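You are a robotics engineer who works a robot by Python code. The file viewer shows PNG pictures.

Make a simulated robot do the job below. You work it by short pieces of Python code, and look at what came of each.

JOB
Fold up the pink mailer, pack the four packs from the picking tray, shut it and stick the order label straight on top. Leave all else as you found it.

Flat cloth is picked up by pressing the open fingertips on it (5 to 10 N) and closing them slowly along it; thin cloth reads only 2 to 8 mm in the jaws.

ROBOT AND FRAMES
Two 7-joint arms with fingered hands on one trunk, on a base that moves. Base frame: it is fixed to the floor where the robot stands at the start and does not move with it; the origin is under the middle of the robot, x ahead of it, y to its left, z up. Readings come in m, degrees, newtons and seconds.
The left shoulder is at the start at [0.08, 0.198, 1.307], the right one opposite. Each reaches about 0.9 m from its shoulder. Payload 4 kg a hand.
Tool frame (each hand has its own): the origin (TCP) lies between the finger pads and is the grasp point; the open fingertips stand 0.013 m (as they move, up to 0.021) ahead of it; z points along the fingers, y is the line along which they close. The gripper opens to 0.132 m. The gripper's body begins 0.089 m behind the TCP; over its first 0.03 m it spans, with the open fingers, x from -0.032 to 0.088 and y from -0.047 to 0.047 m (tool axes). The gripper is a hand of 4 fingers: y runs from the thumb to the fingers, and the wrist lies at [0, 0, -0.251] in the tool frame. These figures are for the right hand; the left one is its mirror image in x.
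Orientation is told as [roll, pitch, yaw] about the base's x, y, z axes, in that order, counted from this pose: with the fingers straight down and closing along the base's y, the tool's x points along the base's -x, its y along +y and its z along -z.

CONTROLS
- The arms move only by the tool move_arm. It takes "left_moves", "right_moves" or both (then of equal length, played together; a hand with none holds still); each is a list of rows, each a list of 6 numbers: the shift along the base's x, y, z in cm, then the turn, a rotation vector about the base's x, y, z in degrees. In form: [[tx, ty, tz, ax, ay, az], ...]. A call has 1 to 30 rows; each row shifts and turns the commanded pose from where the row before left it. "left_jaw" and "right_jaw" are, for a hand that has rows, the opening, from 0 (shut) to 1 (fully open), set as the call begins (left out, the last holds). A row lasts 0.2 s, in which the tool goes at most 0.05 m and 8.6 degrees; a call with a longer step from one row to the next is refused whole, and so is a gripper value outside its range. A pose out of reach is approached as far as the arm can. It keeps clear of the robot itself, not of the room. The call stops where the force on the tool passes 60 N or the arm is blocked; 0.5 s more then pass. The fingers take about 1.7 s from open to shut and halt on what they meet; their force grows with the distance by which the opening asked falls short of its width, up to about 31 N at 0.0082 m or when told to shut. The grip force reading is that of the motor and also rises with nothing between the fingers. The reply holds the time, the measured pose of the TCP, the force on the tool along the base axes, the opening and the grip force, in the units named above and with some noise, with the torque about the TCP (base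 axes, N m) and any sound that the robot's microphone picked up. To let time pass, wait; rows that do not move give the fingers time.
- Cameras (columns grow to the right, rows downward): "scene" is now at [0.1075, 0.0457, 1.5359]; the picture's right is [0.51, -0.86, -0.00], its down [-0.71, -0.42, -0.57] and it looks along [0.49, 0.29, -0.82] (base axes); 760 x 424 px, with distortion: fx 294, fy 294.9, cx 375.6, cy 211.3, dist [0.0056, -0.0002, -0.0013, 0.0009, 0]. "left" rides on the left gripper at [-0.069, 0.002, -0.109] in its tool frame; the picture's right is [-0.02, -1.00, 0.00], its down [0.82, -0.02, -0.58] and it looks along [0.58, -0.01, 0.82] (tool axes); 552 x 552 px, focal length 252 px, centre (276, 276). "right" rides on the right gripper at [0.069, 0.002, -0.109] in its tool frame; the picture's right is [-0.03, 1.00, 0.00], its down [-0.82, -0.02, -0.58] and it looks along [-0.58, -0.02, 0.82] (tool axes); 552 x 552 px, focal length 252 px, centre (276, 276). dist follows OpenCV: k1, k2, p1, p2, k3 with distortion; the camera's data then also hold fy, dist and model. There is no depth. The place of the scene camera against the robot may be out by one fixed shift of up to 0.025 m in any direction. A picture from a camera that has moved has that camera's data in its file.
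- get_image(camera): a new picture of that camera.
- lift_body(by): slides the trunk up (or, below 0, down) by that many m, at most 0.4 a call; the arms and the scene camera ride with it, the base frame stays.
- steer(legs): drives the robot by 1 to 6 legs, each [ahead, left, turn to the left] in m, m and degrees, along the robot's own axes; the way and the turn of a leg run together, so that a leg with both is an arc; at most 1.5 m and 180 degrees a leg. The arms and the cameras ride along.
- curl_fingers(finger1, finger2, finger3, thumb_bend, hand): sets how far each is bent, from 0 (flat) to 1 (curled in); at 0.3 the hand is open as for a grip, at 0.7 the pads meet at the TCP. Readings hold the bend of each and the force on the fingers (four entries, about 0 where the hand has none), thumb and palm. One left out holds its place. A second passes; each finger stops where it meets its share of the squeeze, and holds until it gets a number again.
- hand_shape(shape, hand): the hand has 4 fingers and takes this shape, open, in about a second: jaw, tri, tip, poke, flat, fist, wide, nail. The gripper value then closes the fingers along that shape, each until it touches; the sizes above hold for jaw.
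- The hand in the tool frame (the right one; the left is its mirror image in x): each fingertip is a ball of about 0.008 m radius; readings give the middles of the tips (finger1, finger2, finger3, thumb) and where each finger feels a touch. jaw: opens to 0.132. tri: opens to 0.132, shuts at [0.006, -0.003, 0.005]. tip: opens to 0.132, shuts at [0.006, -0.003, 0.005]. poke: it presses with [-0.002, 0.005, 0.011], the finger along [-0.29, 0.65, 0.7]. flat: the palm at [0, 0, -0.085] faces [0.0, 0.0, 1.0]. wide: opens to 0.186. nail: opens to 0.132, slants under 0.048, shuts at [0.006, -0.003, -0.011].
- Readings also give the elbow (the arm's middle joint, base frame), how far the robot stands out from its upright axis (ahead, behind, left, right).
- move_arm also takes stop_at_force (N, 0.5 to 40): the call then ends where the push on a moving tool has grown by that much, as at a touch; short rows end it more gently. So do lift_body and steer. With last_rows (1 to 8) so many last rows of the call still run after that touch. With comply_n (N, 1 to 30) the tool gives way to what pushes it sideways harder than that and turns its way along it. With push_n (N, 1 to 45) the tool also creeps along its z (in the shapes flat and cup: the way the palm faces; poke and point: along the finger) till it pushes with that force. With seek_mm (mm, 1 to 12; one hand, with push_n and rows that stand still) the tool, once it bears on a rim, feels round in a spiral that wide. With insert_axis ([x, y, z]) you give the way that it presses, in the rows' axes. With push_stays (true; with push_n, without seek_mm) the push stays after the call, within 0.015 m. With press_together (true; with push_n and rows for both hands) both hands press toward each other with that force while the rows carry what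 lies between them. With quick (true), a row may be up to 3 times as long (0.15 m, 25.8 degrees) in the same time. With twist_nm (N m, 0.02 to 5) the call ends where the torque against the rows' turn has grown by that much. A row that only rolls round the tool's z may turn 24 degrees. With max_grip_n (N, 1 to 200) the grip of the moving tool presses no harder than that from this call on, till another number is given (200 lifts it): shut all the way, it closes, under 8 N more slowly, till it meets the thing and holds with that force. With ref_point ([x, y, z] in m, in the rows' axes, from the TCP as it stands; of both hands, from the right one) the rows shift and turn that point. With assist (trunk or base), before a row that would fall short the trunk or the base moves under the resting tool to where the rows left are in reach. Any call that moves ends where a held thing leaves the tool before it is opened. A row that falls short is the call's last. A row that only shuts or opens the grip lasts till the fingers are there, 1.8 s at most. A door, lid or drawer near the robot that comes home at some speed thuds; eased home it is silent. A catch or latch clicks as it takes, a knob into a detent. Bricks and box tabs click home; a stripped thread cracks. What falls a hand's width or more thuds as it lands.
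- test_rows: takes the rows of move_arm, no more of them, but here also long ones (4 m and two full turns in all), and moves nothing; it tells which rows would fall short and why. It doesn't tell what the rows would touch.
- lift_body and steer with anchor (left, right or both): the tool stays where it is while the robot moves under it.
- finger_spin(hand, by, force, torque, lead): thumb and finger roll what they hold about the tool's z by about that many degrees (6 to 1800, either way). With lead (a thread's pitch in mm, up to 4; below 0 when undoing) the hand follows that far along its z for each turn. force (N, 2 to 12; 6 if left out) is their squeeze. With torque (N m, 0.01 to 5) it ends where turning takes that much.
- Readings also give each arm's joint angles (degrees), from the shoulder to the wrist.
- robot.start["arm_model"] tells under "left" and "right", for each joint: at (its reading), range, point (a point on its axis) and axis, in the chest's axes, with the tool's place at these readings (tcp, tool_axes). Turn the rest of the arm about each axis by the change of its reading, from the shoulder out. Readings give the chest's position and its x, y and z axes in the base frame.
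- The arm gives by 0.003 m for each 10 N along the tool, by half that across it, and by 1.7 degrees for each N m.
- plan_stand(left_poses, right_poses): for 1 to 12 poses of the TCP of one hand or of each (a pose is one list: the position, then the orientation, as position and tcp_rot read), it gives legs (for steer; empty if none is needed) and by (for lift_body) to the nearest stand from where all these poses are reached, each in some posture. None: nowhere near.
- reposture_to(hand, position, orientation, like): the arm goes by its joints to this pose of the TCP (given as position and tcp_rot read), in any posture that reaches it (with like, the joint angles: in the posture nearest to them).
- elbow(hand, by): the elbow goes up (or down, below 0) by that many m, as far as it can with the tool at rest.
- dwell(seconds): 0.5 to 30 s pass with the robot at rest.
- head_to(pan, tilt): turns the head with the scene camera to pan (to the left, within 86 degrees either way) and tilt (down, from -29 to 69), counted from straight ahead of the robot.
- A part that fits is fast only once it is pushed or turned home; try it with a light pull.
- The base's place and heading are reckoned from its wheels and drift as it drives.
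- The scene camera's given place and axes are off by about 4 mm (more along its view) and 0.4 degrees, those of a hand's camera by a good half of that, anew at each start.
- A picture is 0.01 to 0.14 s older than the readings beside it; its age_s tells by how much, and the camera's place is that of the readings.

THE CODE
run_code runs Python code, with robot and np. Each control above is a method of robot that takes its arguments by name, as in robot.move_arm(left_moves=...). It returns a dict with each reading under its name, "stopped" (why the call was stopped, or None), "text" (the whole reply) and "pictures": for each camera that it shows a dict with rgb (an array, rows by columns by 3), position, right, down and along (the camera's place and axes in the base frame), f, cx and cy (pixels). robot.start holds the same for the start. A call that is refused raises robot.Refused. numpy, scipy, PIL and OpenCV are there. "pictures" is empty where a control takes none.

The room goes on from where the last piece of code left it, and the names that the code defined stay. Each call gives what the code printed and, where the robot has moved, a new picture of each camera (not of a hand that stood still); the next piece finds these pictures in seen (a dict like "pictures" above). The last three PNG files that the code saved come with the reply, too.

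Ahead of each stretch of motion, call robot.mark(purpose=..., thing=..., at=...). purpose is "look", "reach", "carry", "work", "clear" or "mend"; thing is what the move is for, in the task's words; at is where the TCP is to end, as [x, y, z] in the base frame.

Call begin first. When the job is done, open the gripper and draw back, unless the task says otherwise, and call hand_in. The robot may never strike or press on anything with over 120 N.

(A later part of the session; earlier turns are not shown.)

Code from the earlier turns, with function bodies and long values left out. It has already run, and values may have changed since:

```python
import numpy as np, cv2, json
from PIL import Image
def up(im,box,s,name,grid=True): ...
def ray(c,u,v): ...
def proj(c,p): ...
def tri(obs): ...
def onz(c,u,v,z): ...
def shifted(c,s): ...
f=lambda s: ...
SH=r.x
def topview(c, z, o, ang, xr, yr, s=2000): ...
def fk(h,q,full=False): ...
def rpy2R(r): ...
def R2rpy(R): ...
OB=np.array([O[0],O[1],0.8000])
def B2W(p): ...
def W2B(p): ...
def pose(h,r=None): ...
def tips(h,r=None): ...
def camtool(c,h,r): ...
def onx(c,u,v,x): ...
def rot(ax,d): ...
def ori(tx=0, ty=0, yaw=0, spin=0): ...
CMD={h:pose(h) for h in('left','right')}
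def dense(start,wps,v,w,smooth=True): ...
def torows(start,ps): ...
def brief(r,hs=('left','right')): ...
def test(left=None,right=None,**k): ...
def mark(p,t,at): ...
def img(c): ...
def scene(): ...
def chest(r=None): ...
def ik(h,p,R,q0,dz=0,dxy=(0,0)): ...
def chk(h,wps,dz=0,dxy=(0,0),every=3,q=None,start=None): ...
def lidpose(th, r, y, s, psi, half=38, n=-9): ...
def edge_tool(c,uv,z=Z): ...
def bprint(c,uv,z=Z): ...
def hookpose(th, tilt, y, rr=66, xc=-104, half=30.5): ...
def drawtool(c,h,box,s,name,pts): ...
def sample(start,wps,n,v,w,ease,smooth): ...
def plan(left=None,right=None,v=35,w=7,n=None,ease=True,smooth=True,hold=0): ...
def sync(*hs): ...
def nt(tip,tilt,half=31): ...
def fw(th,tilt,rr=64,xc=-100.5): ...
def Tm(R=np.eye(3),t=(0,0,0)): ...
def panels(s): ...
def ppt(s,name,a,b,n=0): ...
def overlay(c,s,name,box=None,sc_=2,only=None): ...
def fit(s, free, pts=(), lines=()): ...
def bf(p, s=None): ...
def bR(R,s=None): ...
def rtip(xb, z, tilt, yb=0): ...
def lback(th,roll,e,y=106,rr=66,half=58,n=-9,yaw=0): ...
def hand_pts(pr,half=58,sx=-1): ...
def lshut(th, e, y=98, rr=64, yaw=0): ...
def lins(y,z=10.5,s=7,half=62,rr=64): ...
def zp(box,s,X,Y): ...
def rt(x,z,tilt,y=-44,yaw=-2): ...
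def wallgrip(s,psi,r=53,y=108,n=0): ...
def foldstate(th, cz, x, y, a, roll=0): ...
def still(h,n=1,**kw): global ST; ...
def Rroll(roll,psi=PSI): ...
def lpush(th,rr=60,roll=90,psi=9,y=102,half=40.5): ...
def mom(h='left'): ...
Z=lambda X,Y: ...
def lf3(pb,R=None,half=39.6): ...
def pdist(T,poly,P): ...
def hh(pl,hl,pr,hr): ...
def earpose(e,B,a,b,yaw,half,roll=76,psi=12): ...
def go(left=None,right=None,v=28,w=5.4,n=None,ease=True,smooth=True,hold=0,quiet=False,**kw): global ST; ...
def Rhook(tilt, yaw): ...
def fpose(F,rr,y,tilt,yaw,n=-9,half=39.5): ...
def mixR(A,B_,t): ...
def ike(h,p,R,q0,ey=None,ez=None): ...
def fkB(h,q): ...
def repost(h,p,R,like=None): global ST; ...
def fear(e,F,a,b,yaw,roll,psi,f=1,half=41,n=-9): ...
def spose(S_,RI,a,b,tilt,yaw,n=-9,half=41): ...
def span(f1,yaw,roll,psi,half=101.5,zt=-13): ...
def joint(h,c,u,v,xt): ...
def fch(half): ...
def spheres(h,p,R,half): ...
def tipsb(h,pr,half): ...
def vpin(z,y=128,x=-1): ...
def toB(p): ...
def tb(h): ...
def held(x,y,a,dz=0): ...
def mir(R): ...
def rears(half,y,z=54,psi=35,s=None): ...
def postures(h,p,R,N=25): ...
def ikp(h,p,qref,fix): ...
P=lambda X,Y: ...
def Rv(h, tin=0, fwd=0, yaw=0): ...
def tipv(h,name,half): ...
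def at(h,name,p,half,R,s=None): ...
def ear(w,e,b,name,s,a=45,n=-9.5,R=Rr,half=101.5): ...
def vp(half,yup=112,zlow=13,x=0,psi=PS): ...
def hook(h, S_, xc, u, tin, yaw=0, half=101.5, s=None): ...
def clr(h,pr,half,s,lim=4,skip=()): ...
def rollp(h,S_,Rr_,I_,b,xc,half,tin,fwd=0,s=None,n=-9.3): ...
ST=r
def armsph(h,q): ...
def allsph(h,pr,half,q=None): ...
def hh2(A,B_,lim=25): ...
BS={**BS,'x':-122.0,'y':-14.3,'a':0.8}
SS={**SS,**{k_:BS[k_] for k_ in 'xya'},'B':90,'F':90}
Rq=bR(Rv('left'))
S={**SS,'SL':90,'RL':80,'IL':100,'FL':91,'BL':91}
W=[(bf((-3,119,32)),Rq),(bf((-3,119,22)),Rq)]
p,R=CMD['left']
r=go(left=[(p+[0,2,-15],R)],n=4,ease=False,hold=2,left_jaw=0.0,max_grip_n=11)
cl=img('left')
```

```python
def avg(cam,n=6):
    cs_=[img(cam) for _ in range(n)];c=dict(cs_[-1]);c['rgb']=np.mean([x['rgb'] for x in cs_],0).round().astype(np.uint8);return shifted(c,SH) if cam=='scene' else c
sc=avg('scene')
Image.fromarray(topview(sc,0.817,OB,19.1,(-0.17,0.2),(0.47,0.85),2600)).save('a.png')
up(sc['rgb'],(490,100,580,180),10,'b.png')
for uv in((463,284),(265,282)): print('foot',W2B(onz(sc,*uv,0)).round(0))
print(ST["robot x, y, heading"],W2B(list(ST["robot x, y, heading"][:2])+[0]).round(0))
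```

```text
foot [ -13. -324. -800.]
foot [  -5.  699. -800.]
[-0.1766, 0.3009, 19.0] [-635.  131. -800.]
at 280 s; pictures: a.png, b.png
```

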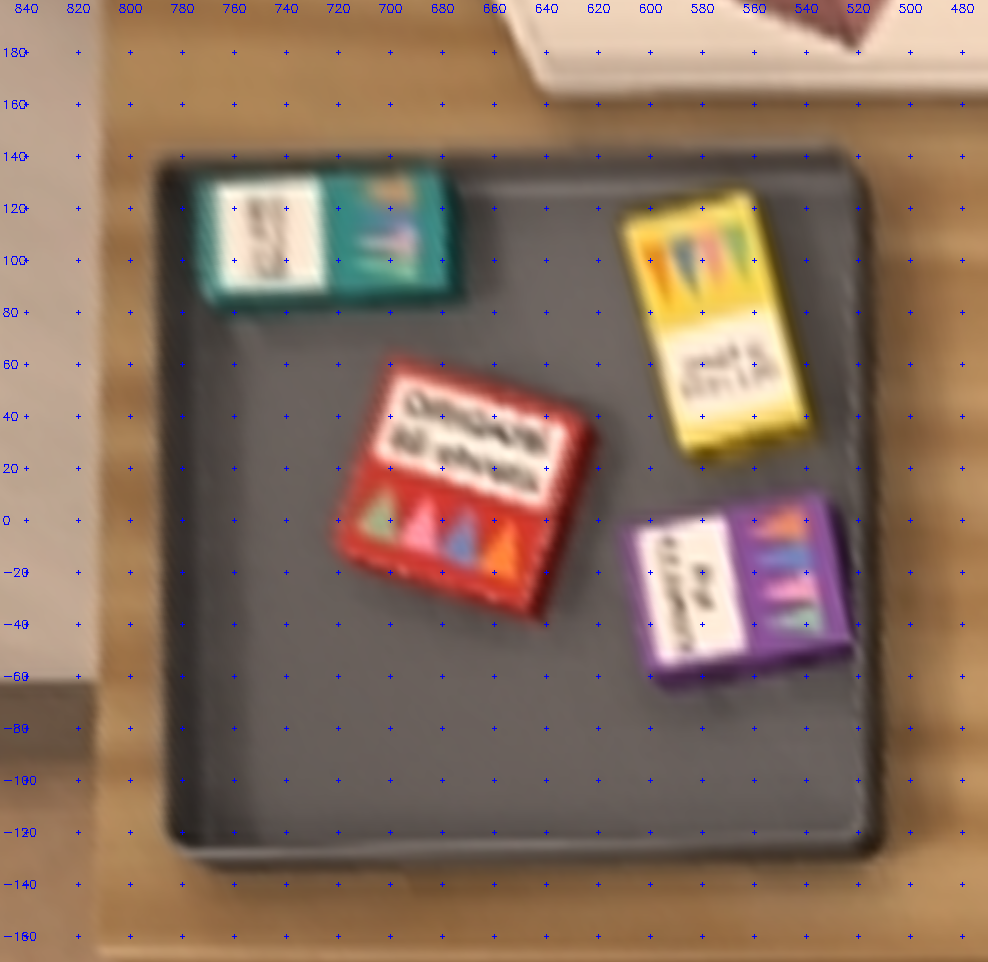

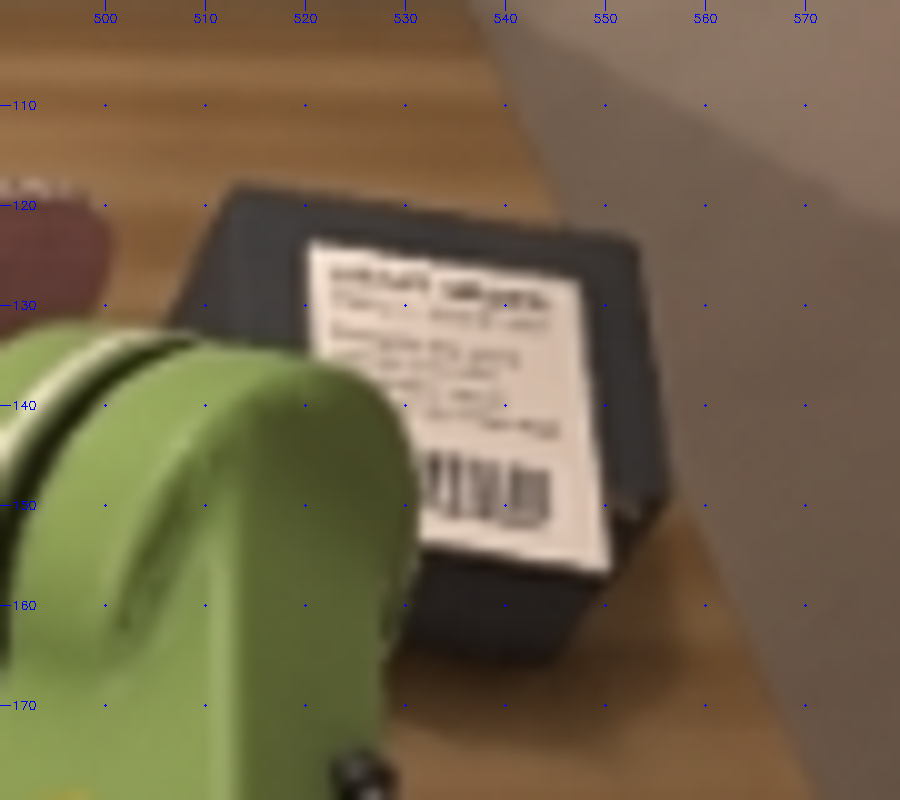

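```python
c_,A_=chest();print(W2B(c_))
def tryp(h,p,R,dxy,dz=0,q0=None,tag=''):
    best=None
    for qi in ([q0] if q0 is not None else [])+[ST[h+'_joint angles']]:
        q,ep,er,pp=ik(h,np.array(p,float),R,qi,dz/1000,(dxy[0]/1000,dxy[1]/1000))
        if best is None or ep+er<best[1]+best[2]-0.5: best=(q,ep,er,pp)
    q,ep,er,pp=best;print(tag,h,q.round(0),'ERR %.0f %.0f'%(ep,er) if ep>1 or er>.5 else '','elb rel',(pp[3]-[-635+dxy[0],131+dxy[1],dz]).round(0),'wr',pp[5].round(0));return q
for dxy,dz in(((145,150),0),((155,170),-30)):
    print('---',dxy,dz)
    for nm,p,yw in(('teal',(105,720,18),0),('teal90',(105,720,18),-90),('teal+90',(105,720,18),90),('yel',(74,572,18),15),('red',(12,670,18),-17),('pur',(-25,568,18),-80),('pur+',(-25,568,18),100)):
        tryp('left',p,rot('z',yw)@Rv('left'),dxy,dz,tag=nm);tryp('left',np.array(p)+[0,0,110],rot('z',yw)@Rv('left'),dxy,dz,tag='   up')
    for yw in(0,-90,90): tryp('left',(-25,250,130),rot('z',yw)@Rv('left'),dxy,dz,tag='box%d'%yw)
    tryp('left',(90,420,160),Rroll(90,25),dxy,dz,q0=[0,0,45,50,90,-110,40],tag='flapL')
    tryp('right',(90,80,160),mir(Rroll(90,25)),dxy,dz,q0=[21,-3,41,62,106,-134,51],tag='flapR')
    for q0 in([21,-3,41,62,106,-60,51],[21,-3,41,62,120,60,0]): tryp('right',(65,-325,70),rot('z',-10)@Rhook(75,0),dxy,dz,q0=q0,tag='label')
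```

```text
[-635.2071  130.331   456.7   ]
--- (145, 150) 0
teal left [  25.   37.   22.   38.   41. -120.  -75.]  elb rel [317. 308. 269.] wr [105. 720. 269.]
   up left [  25.   38.   33.   40.   57. -144.  -58.]  elb rel [325. 312. 305.] wr [105. 720. 379.]
teal90 left [  25.   39.   17.   43.   42. -122. -163.]  elb rel [317. 308. 262.] wr [105. 720. 269.]
   up left [  25.   42.   21.   51.   63. -151. -142.]  elb rel [330. 314. 288.] wr [105. 720. 379.]
teal+90 left [  25.   36.   28.   31.   39. -117.   14.]  elb rel [317. 308. 279.] wr [105. 720. 269.]
   up left [  25.   35.   45.   26.   51. -136.   26.]  elb rel [321. 310. 327.] wr [105. 720. 379.]
yel left [  11.   12.   42.   51.   49. -133.  -37.]  elb rel [266. 233. 224.] wr [ 74. 572. 269.]
   up left [  11.   11.   64.   40.   65. -153.  -21.]  elb rel [277. 235. 284.] wr [ 74. 572. 379.]
red left [  24.    7.   40.   63.   55. -141.  -77.]  elb rel [229. 265. 202.] wr [ 12. 670. 269.]
   up left [  24.    3.   68.   47.   73. -163.  -58.]  elb rel [241. 270. 269.] wr [ 12. 670. 379.]
pur left [  13.   -3.   34.   85.   70. -159. -114.]  elb rel [184. 221. 164.] wr [-25. 568. 269.]
   up left [  13.  -20.   88.   50.   73. -163. -110.]  elb rel [186. 221. 269.] wr [-25. 568. 379.]
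pur+ left [  13.  -20.   71.   55.   50. -134.   47.]  elb rel [170. 218. 220.] wr [-25. 568. 269.]
   up left [  13.  -23.   94.   44.   65. -154.   62.]  elb rel [181. 220. 283.] wr [-25. 568. 379.]
box0 left [ -30.   -5.   82.   37.   64. -152.    4.]  elb rel [213. 117. 288.] wr [-25. 250. 381.]
box-90 left [ -30.   -3.   75.   46.   73. -163.  -76.]  elb rel [218. 114. 271.] wr [-25. 250. 381.]
box90 left [ -30.   -7.   93.   23.   54. -140.   85.]  elb rel [206. 121. 316.] wr [-25. 250. 381.]
flapL left [  19.   19.   50.   27.  120. -141.   52.]  elb rel [289. 268. 271.] wr [ 90. 648. 266.]
flapR right [  25.   27.   38.   31.  130. -153.   60.]  elb rel [ 301. -301.  270.] wr [  90. -148.  266.]
label right [ 57.   6.  22.  64.  83. -58. -58.]  elb rel [ 149. -307.  159.] wr [-174. -283.  135.]
label right [ 57.   2.  33.  55.  85. -57. -62.]  elb rel [ 150. -308.  172.] wr [-174. -283.  135.]
--- (155, 170) -30
teal left [  24.   30.   30.   43.   47. -131.  -66.]  elb rel [306. 296. 262.] wr [105. 720. 269.]
   up left [  24.   33.   44.   38.   65. -154.  -49.]  elb rel [318. 302. 313.] wr [105. 720. 379.]
teal90 left [  24.   33.   22.   51.   50. -134. -154.]  elb rel [307. 297. 251.] wr [105. 720. 269.]
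   up left [  24.   35.   35.   47.   73. -163. -130.]  elb rel [323. 303. 299.] wr [105. 720. 379.]
teal+90 left [  24.   28.   39.   33.   44. -126.   21.]  elb rel [304. 296. 278.] wr [105. 720. 269.]
   up left [  24.   30.   56.   23.   55. -142.   31.]  elb rel [311. 298. 340.] wr [105. 720. 379.]
yel left [   9.    7.   50.   52.   55. -141.  -29.]  elb rel [258. 224. 231.] wr [ 74. 572. 269.]
   up left [   9.    7.   76.   32.   68. -157.  -16.]  elb rel [268. 226. 308.] wr [ 74. 572. 379.]
red left [  23.    2.   47.   65.   63. -152.  -66.]  elb rel [222. 256. 207.] wr [ 12. 670. 269.]
   up left [  23.   -3.   84.   37.   73. -163.  -56.]  elb rel [228. 258. 299.] wr [ 12. 670. 379.]
pur left [  11.  -13.   54.   78.   73. -163. -107.]  elb rel [173. 214. 189.] wr [-25. 568. 269.]
   up left [  11.  -27.   94.   54.   73. -163. -107.] ERR 8 3 elb rel [170. 213. 276.] wr [-35. 566. 372.]
pur+ left [  11.  -26.   81.   54.   53. -139.   52.]  elb rel [159. 211. 238.] wr [-25. 568. 269.]
   up left [  11.  -27.   94.   54.   73. -163.   73.] ERR 8 3 elb rel [170. 213. 276.] wr [-35. 566. 372.]
box0 left [ -33.   -4.   90.   29.   65. -154.    9.]  elb rel [211. 109. 314.] wr [-25. 250. 381.]
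box-90 left [ -33.   -2.   84.   36.   73. -163.  -73.]  elb rel [215. 106. 301.] wr [-25. 250. 381.]
box90 left [ -33.   -4.   94.   23.   61. -149.   94.]  elb rel [208. 111. 325.] wr [-25. 250. 381.]
flapL left [  17.   13.   58.   29.  123. -142.   58.]  elb rel [277. 257. 274.] wr [ 90. 648. 266.]
flapR right [  27.   26.   49.   22.  136. -160.   65.]  elb rel [ 296. -310.  297.] wr [  90. -148.  266.]
label right [ 59.   7.  24.  65.  83. -63. -53.]  elb rel [ 150. -319.  166.] wr [-174. -283.  135.]
label right [ 59.   2.  37.  55.  84. -61. -57.]  elb rel [ 150. -320.  181.] wr [-174. -283.  135.]
at 280 s; pictures: none, as the robot has not moved
```

```python
SS={**SS,'SL':91,'RL':90,'IL':90,'FL':90,'BL':90,'F':86}
pl_,RL_=CMD['left'];pr_,RR_=CMD['right']
print(pl_,pose('left')[0])
WR=[(pr_+[0,-2,50],RR_),(pr_+[-4,-6,104],RR_),(np.array([-170,-190,128.]),Rv('right',0,12))]
WL=[(np.array([pl_[0],pl_[1]-3,21.5]),RL_)]
t=test(left=WL,right=WR)
mark('clear','bottom of the mailer',WR[-1][0])
r=go(left=[WL[0]],right=[WR[0]],n=3,ease=False,quiet=True)
r=go(right=WR[1:],v=30);brief(r,('left',))
p0=CMD['left'][0];tgt=p0+[92,259,0];Rt=rot('z',-0.8)@RL_
W=[(p0+[45,40,0],RL_),(tgt,Rt)]
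t=test(left=W,v=24)
if 'every row' in t['text'] and not r['stopped']:
    mark('carry','pink mailer',tgt)
    r=go(left=W,v=24,max_grip_n=14,left_jaw=0.0)
    BS={**BS,'x':-30,'y':243,'a':0};SS={**SS,**{k_:BS[k_] for k_ in 'xya'}};tb('left')
    sc=scene();cl=img('left');bx=(190,40,490,280)
    overlay(sc,SS,'a.png',bx,4);overlay(cl,SS,'c.png',None,1.6304)
```

```text
[-128.6612  108.6465   16.    ] [-126.6575  113.0745   22.7   ]
8 rows: every row is in reach
left fingertips at the last pose, as now bent (base frame): [[0.301, 0.417, 0.818], [0.335, 0.43, 0.818], [0.328, 0.449, 0.82], [0.294, 0.437, 0.819]]
right fingertips at the last pose, as now bent (base frame): [[0.333, 0.2, 0.92], [0.366, 0.213, 0.928], [0.404, 0.102, 0.928], [0.37, 0.089, 0.921]]
t 283.3 stopped: None
  right p [-172.  -189.   128.6] z [ 0.21 -0.   -0.98] y [-0.  1. -0.] F [ 0.1 -0.8  0.2] M [ 0.04 -0.01  0.  ] gap 0.1029 ff [0.1, 0.1, 0.1, 0.0, 0.1, 0.0] q [20.2, -29.5, 82.6, 69.5, 127.3, 144.1, 14.5]
  > left_touch: [[-0.0182, 0.017, 0.0037], [0.0184, 0.0181, 0.0028], [0.0183, 0.0087, 0.0013], [-0.0186, 0.0074, 0.0019]]
  > right joints allow a turn about the tool's z of: [170.0, -190.0]
  > stops so far: 1
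t 283.3 stopped: None
  left p [-126.5  106.8   22.3] z [ 0.    0.01 -1.  ] y [ 0.02 -1.   -0.01] F [0.  1.3 4.3] M [-0.06  0.01  0.01] gap 0.0079 ff [4.4, 5.4, 6.6, 0.0, 4.5, 0.0] q [-27.5, 7.1, 46.8, 52.5, 50.2, -135.1, -11.4]
  > left_touch: [[-0.0182, 0.017, 0.0037], [0.0184, 0.0181, 0.0028], [0.0183, 0.0087, 0.0013], [-0.0186, 0.0074, 0.0019]]
  > right joints allow a turn about the tool's z of: [170.0, -190.0]
  > stops so far: 1
14 rows: every row is in reach
left fingertips at the last pose, as now bent (base frame): [[0.303, 0.692, 0.818], [0.337, 0.704, 0.818], [0.331, 0.723, 0.82], [0.296, 0.712, 0.819]]
t 286.4 stopped: None
  left p [-35.2 366.2  21.1] z [-0. -0. -1.] y [ 0.01 -1.    0.  ] F [-0.1 -2.3  4.2] M [-0.09 -0.04 -0.04] gap 0.0085 ff [7.7, 8.8, 7.7, 0.0, 6.6, 0.0] q [4.3, 19.3, 36.8, 48.2, 48.2, -131.5, -46.1]
  > left_touch: [[-0.0174, 0.0171, 0.003], [0.0188, 0.0182, 0.0027], [0.0174, 0.0084, 0.001], [-0.0183, 0.0079, 0.0018]]
  > left joints allow a turn about the tool's z of: [130.0, -230.0]
  > stops so far: 1
  f1 [-23.1 100.6  18.1] [-22.5 106.   18.1]
  f2 [13.5 98.8 17.7] [ 13.7 105.1  18.4]
  f3 [ 13.1 120.2  20. ] [ 12.2 114.9  20.1]
  th [-23.6 120.4  19.8] [-23.5 115.2  19.3]
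at 286 s; pictures: scene, right, left, a.png, c.png
```

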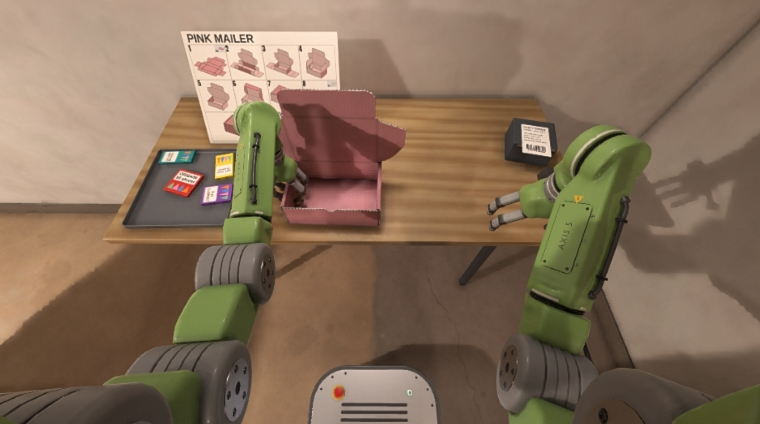

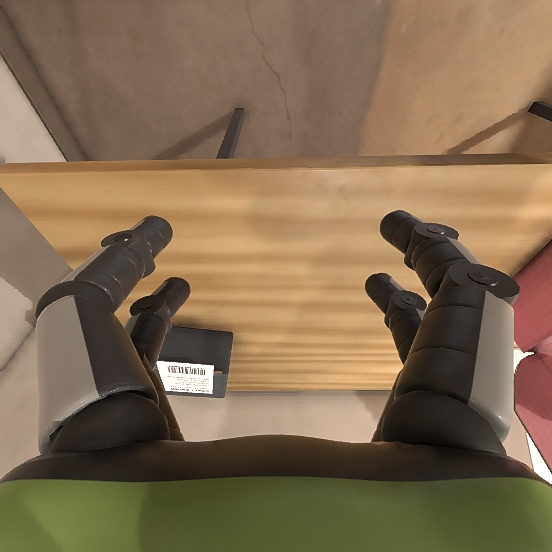

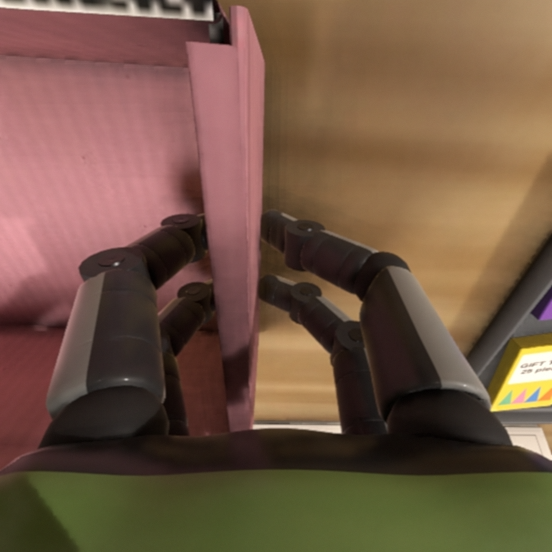

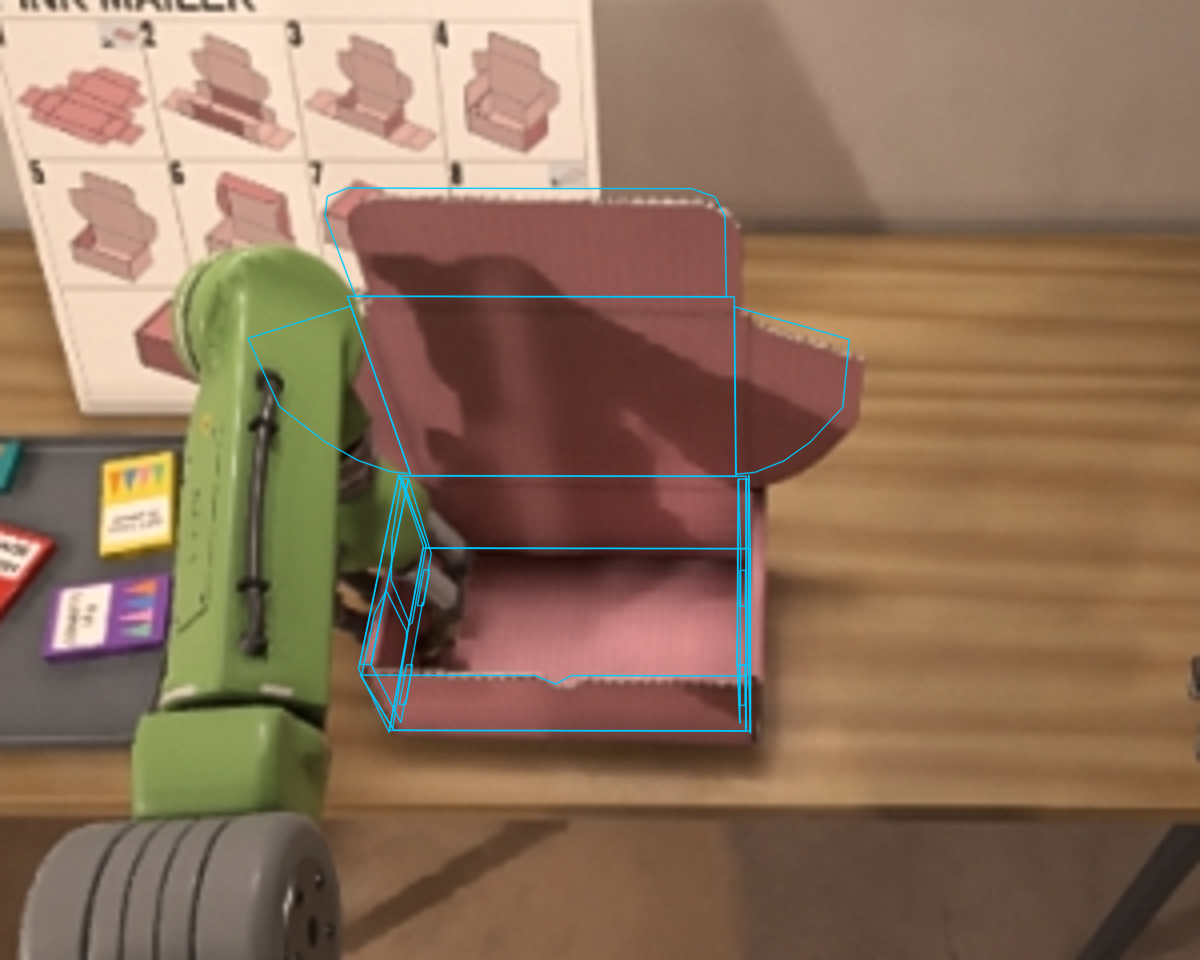

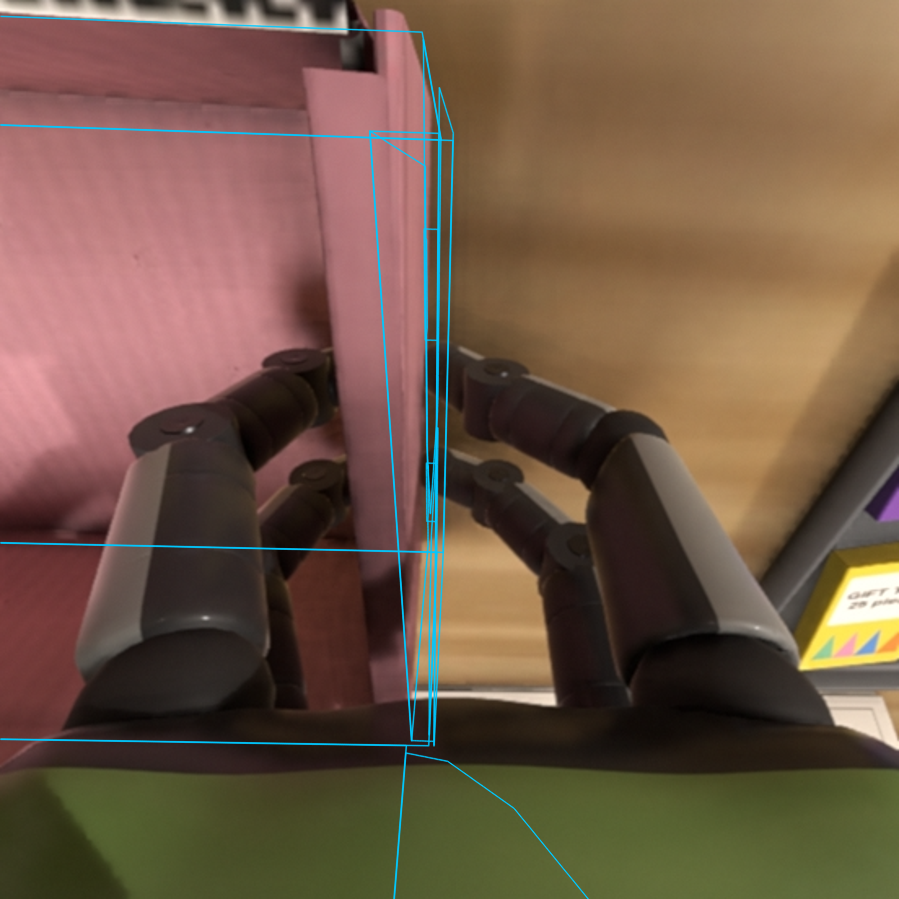

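```python
BS={**BS,'x':-36,'y':236.5,'a':-0.3};SS={**SS,**{k_:BS[k_] for k_ in 'xya'}}
p,R=CMD['left']
W=[(p+[0,-8,8],R),(p+[-2,-10,55],R),(p+[-8,0,92],R),(np.array([-135,505,128.]),Rv('left',0,6))]
for pr in sample(CMD['left'],W,10,25,6,False,True): print(pr[0].round(0),clr('left',pr,55,SS,6))
t=test(left=W,v=28)
if 'every row' in t['text']:
    mark('clear','pink mailer',W[-1][0])
    r=go(left=W[:1],n=2,ease=False,left_jaw=100/186,max_grip_n=20,quiet=True)
    r=go(left=W[1:],v=28)
    mark('reach','red pack',(0,644,128))
    r=robot.steer(legs=[[0.135,0.139,0]]);ST=r;sync('left','right');brief(r);print(r['robot x, y, heading'])
    sc=avg('scene');cl=avg('left')
    Image.fromarray(cl['rgb']).resize((1104,1104),Image.BICUBIC).save('c.png')
    Image.fromarray(topview(sc,0.817,OB,19.1,(-0.17,0.2),(0.47,0.85),2600)).save('a.png')
    Image.fromarray(topview(cl,0.817,OB,19.1,(-0.17,0.2),(0.47,0.85),2600)).save('b.png')
```

```text
[-37. 355.  43.] {}
[-38. 355.  71.] {}
[-41. 358. 101.] {}
[-47. 368. 115.] {}
[-55. 381. 119.] {}
[-65. 398. 123.] {}
[-79. 419. 125.] {}
[-95. 443. 127.] {}
[-114.  472.  128.] {}
[-135.  505.  128.] {}
12 rows: every row is in reach
left fingertips at the last pose, as now bent (base frame): [[0.165, 0.793, 0.923], [0.199, 0.804, 0.926], [0.192, 0.823, 0.928], [0.158, 0.813, 0.924]]
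t 290.8 stopped: None
  left p [-135.6  505.8  127.1] z [ 0.1  0.  -1. ] y [-0. -1. -0.] F [ 1.3 -0.3  0.3] M [ 0.01 -0.03  0.  ] gap 0.1029 ff [0.0, 0.0, 0.0, 0.1, 0.0, 0.0] q [24.3, -5.7, 71.4, 55.5, 69.4, -155.9, -46.5]
  > left joints allow a turn about the tool's z of: [130.0, -230.0]
  > stops so far: 1
t 293.0 stopped: None
  left p [ -1.1 648.9 126.6] z [ 0.1  0.  -1. ] y [-0. -1. -0.] F [ 0.4 -0.3 -0.2] M [0.   0.01 0.01] gap 0.1029 ff [0.0, 0.0, 0.0, 0.0, 0.1, 0.0] q [24.3, -5.7, 71.4, 55.4, 69.4, -156.0, -46.5]
  right p [-36.3 -47.6 128.6] z [ 0.21 -0.   -0.98] y [-0.  1. -0.] F [0.5 0.2 0.3] M [ 0.01 -0.04 -0.03] gap 0.1029 ff [0.0, 0.0, 0.1, 0.1, 0.0, 0.0] q [20.1, -29.6, 83.7, 68.8, 126.5, 144.9, 13.9]
  > stops so far: 1
[-0.0946, 0.4793, 19.3]
at 293 s; pictures: scene, right, left, c.png, a.png, b.png
```

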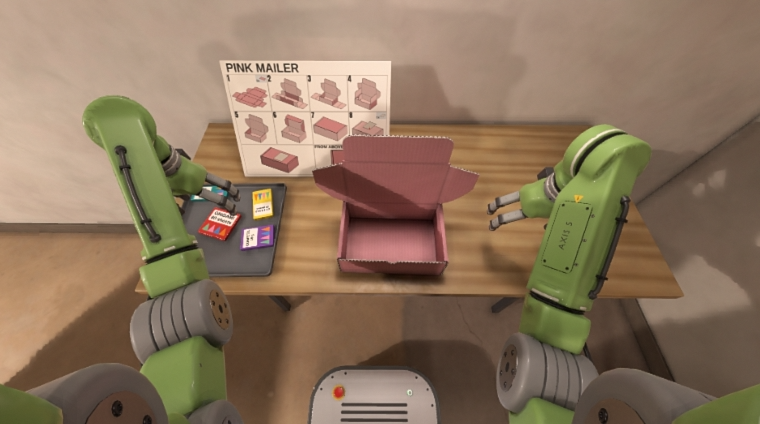

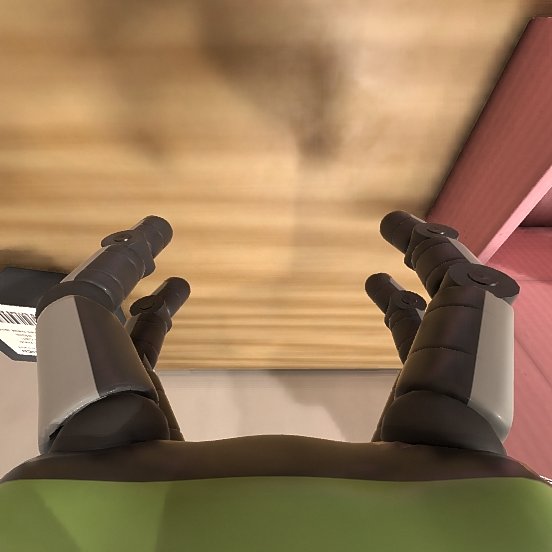

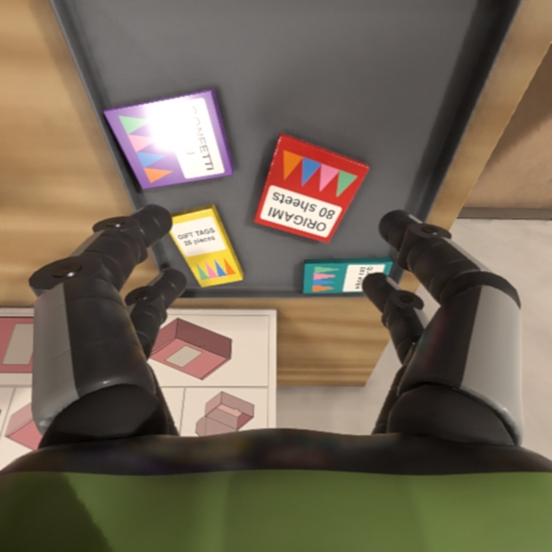

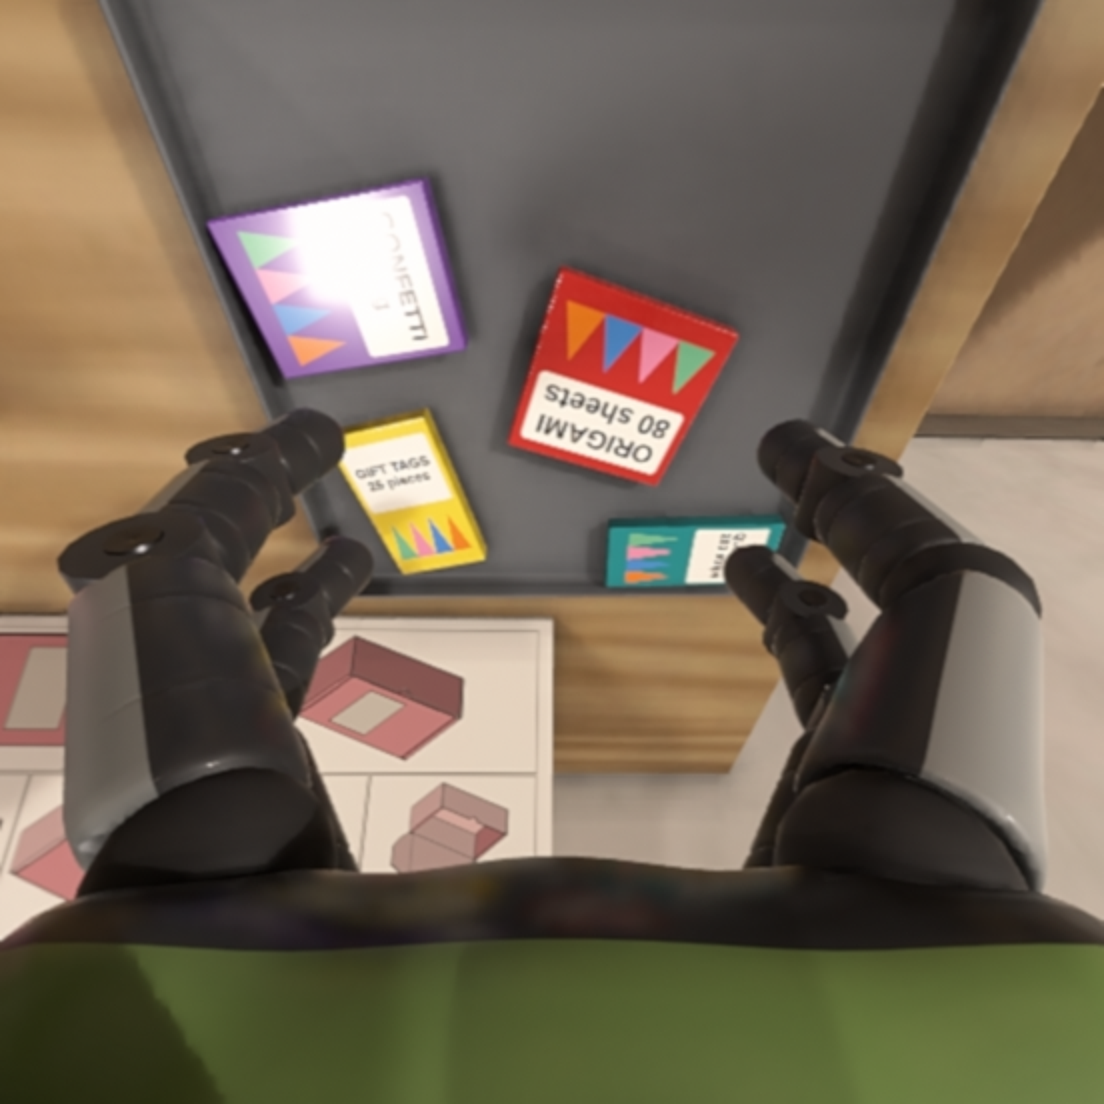

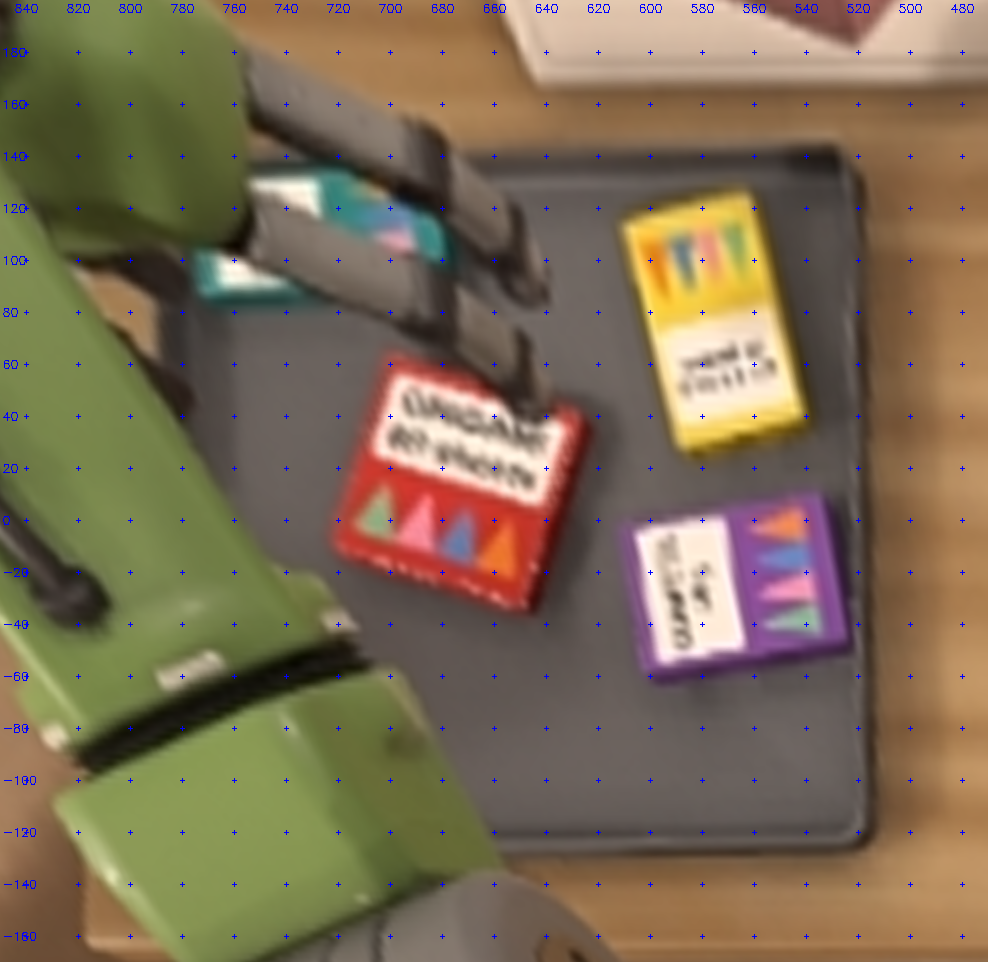

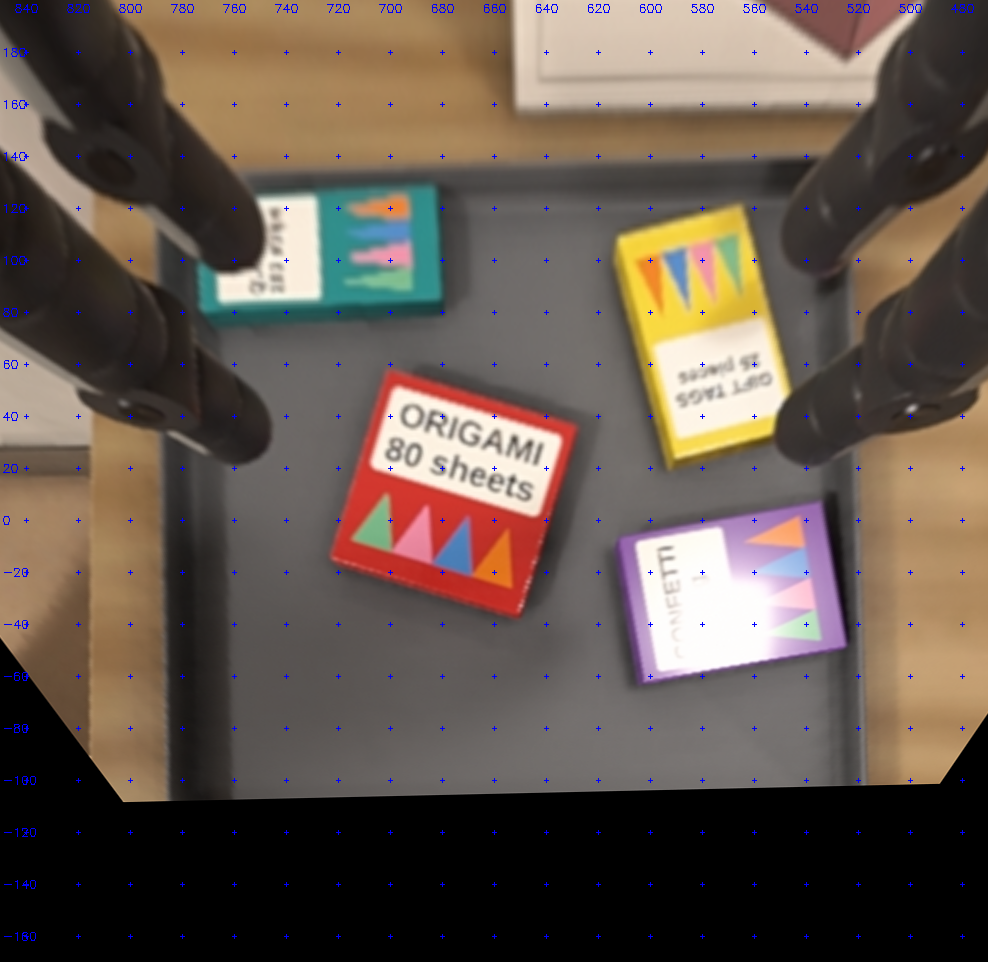

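```python
sc=avg('scene');cl=avg('left');cr=avg('right')
up(sc['rgb'],(0,0,760,424),2,'a.png',grid=False)
up(cl['rgb'],(0,0,552,552),1.8,'b.png')
up(cr['rgb'],(0,0,552,552),1.8,'c.png')
print(pose('left'),pose('right'))
print({k:v for k,v in ST.items() if k not in('pictures','text')})
```

```text
(array([ -1.117 , 648.8928, 126.6   ]), array([[ 0.9952, -0.0014,  0.0976],
       [-0.0017, -1.    ,  0.0033],
       [ 0.0976, -0.0035, -0.9952]])) (array([-36.2733, -47.6488, 128.6   ]), array([[-0.9781, -0.0028,  0.2079],
       [-0.0034,  1.    , -0.0028],
       [-0.2079, -0.0034, -0.9781]]))
{'stopped': None, 'time_s': 293.0, 'left_position': [0.2532, 0.998, 0.9266], 'left_tcp_rot': [-0.2, 5.6, -161.0], 'left_wrist_force': [0.5, -0.1, -0.2], 'left_moment': [0.0, 0.01, 0.01], 'left_finger_gap': 0.1029, 'left_finger_force': 0.0, 'left_shape': 'wide', 'left_bend': [0.39, 0.4, 0.4, 0.39], 'left_finger forces': [0.0, 0.0, 0.0, 0.0, 0.1, 0.0], 'left_fingertips': [[-0.0183, 0.0584, 0.0063], [0.0174, 0.0576, 0.0061], [0.0175, -0.0574, 0.0048], [-0.0177, -0.0573, 0.0043]], 'left_joint angles': [24.3, -5.7, 71.4, 55.4, 69.4, -156.0, -46.5], 'left_elbow': [0.0281, 0.7928, 1.0501], 'right_position': [0.4479, 0.3283, 0.9286], 'right_tcp_rot': [-0.2, -12.0, 19.3], 'right_wrist_force': [0.4, 0.4, 0.3], 'right_moment': [0.02, -0.04, -0.03], 'right_finger_gap': 0.1029, 'right_finger_force': 0.0, 'right_shape': 'wide', 'right_bend': [0.39, 0.39, 0.39, 0.39], 'right_finger forces': [0.0, 0.0, 0.1, 0.1, 0.0, 0.0], 'right_fingertips': [[0.0179, 0.059, 0.0056], [-0.0181, 0.0581, 0.0064], [-0.0172, -0.0579, 0.0067], [0.0191, -0.0592, 0.0049]], 'right_joint angles': [20.1, -29.6, 83.7, 68.8, 126.5, 144.9, 13.9], 'right_elbow': [0.1203, 0.3138, 1.0391], 'trunk travel left (down, up)': [-0.665, 0.175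], 'robot x, y, heading': [-0.0946, 0.4793, 19.3], 'stands out': [0.534, 0.275, 0.452, 0.394], 'chest position': [-0.0922, 0.4778, 1.2556], 'chest axes': [[0.9446, 0.3282, -0.0025], [-0.3282, 0.9446, -0.0008], [0.0021, 0.0016, 1.0]], 'head pan, tilt': [0.1, 58.1], 'stops so far': 1}
at 293 s; pictures: a.png, b.png, c.png
```

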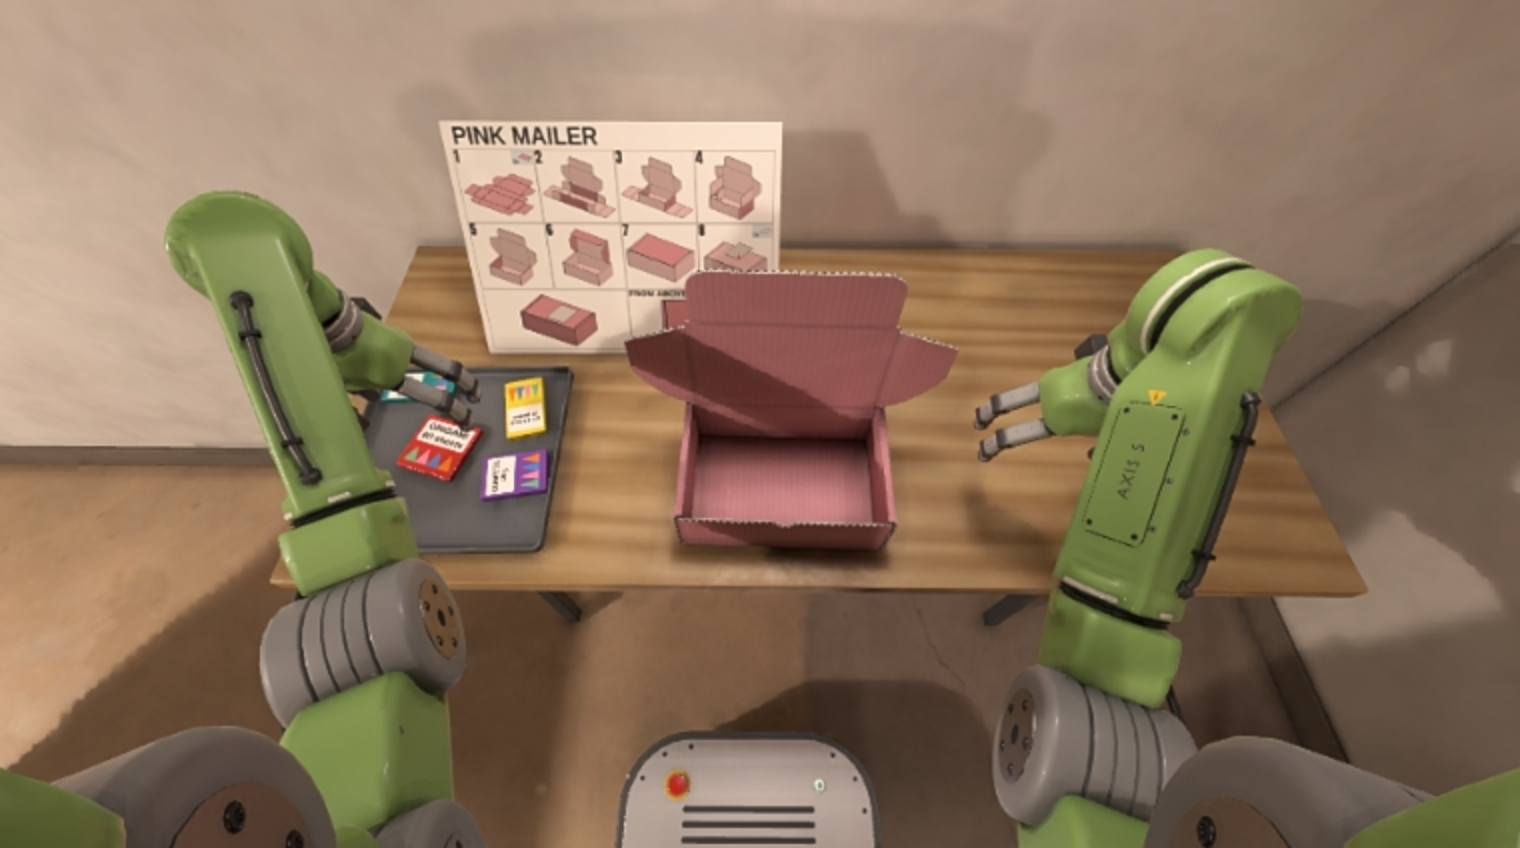

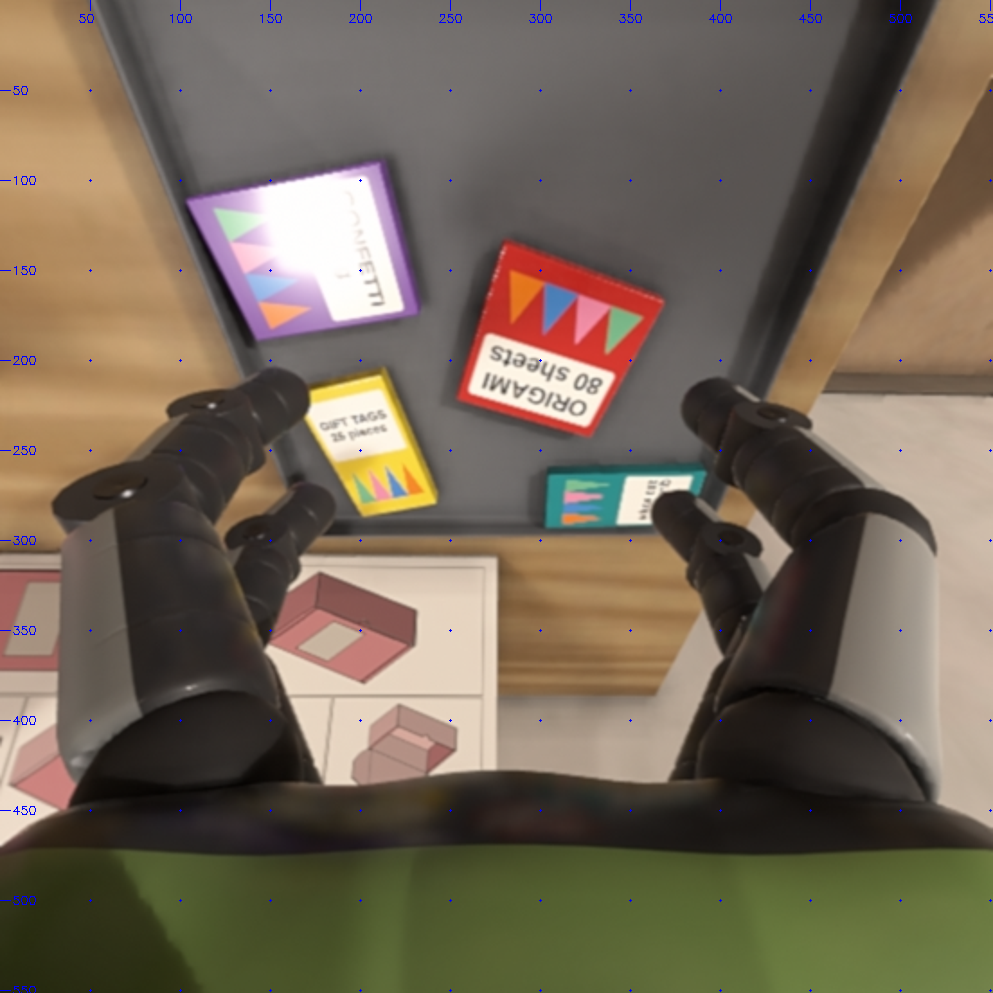

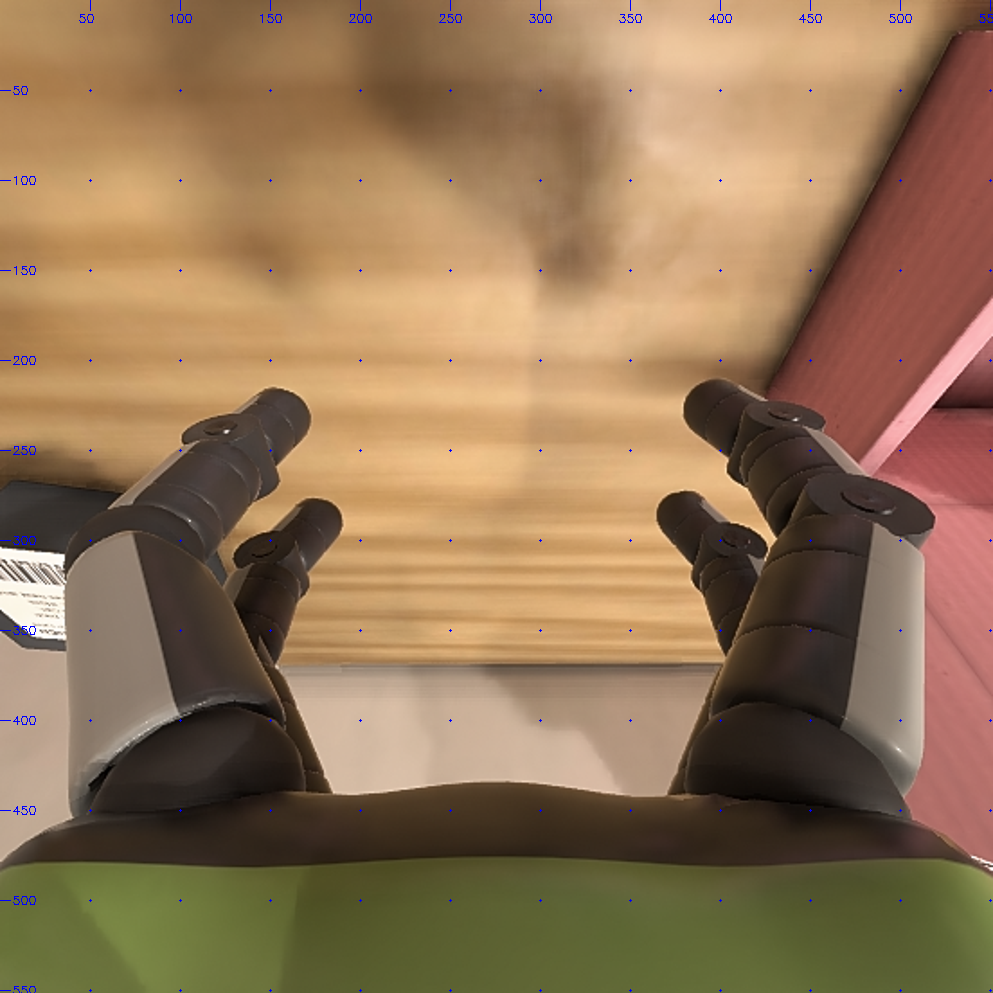

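```python
up(sc['rgb'],(180,170,300,285),9,'a.png')
up(cl['rgb'],(90,70,410,310),4,'b.png')
up(sc['rgb'],(300,125,490,290),6,'c.png')
print(W2B(sc['position']),W2B(cl['position']))
```

```text
[-361.6268  266.5764  682.6676] [-79.6711 646.3575 228.5   ]
at 293 s; pictures: a.png, b.png, c.png
```

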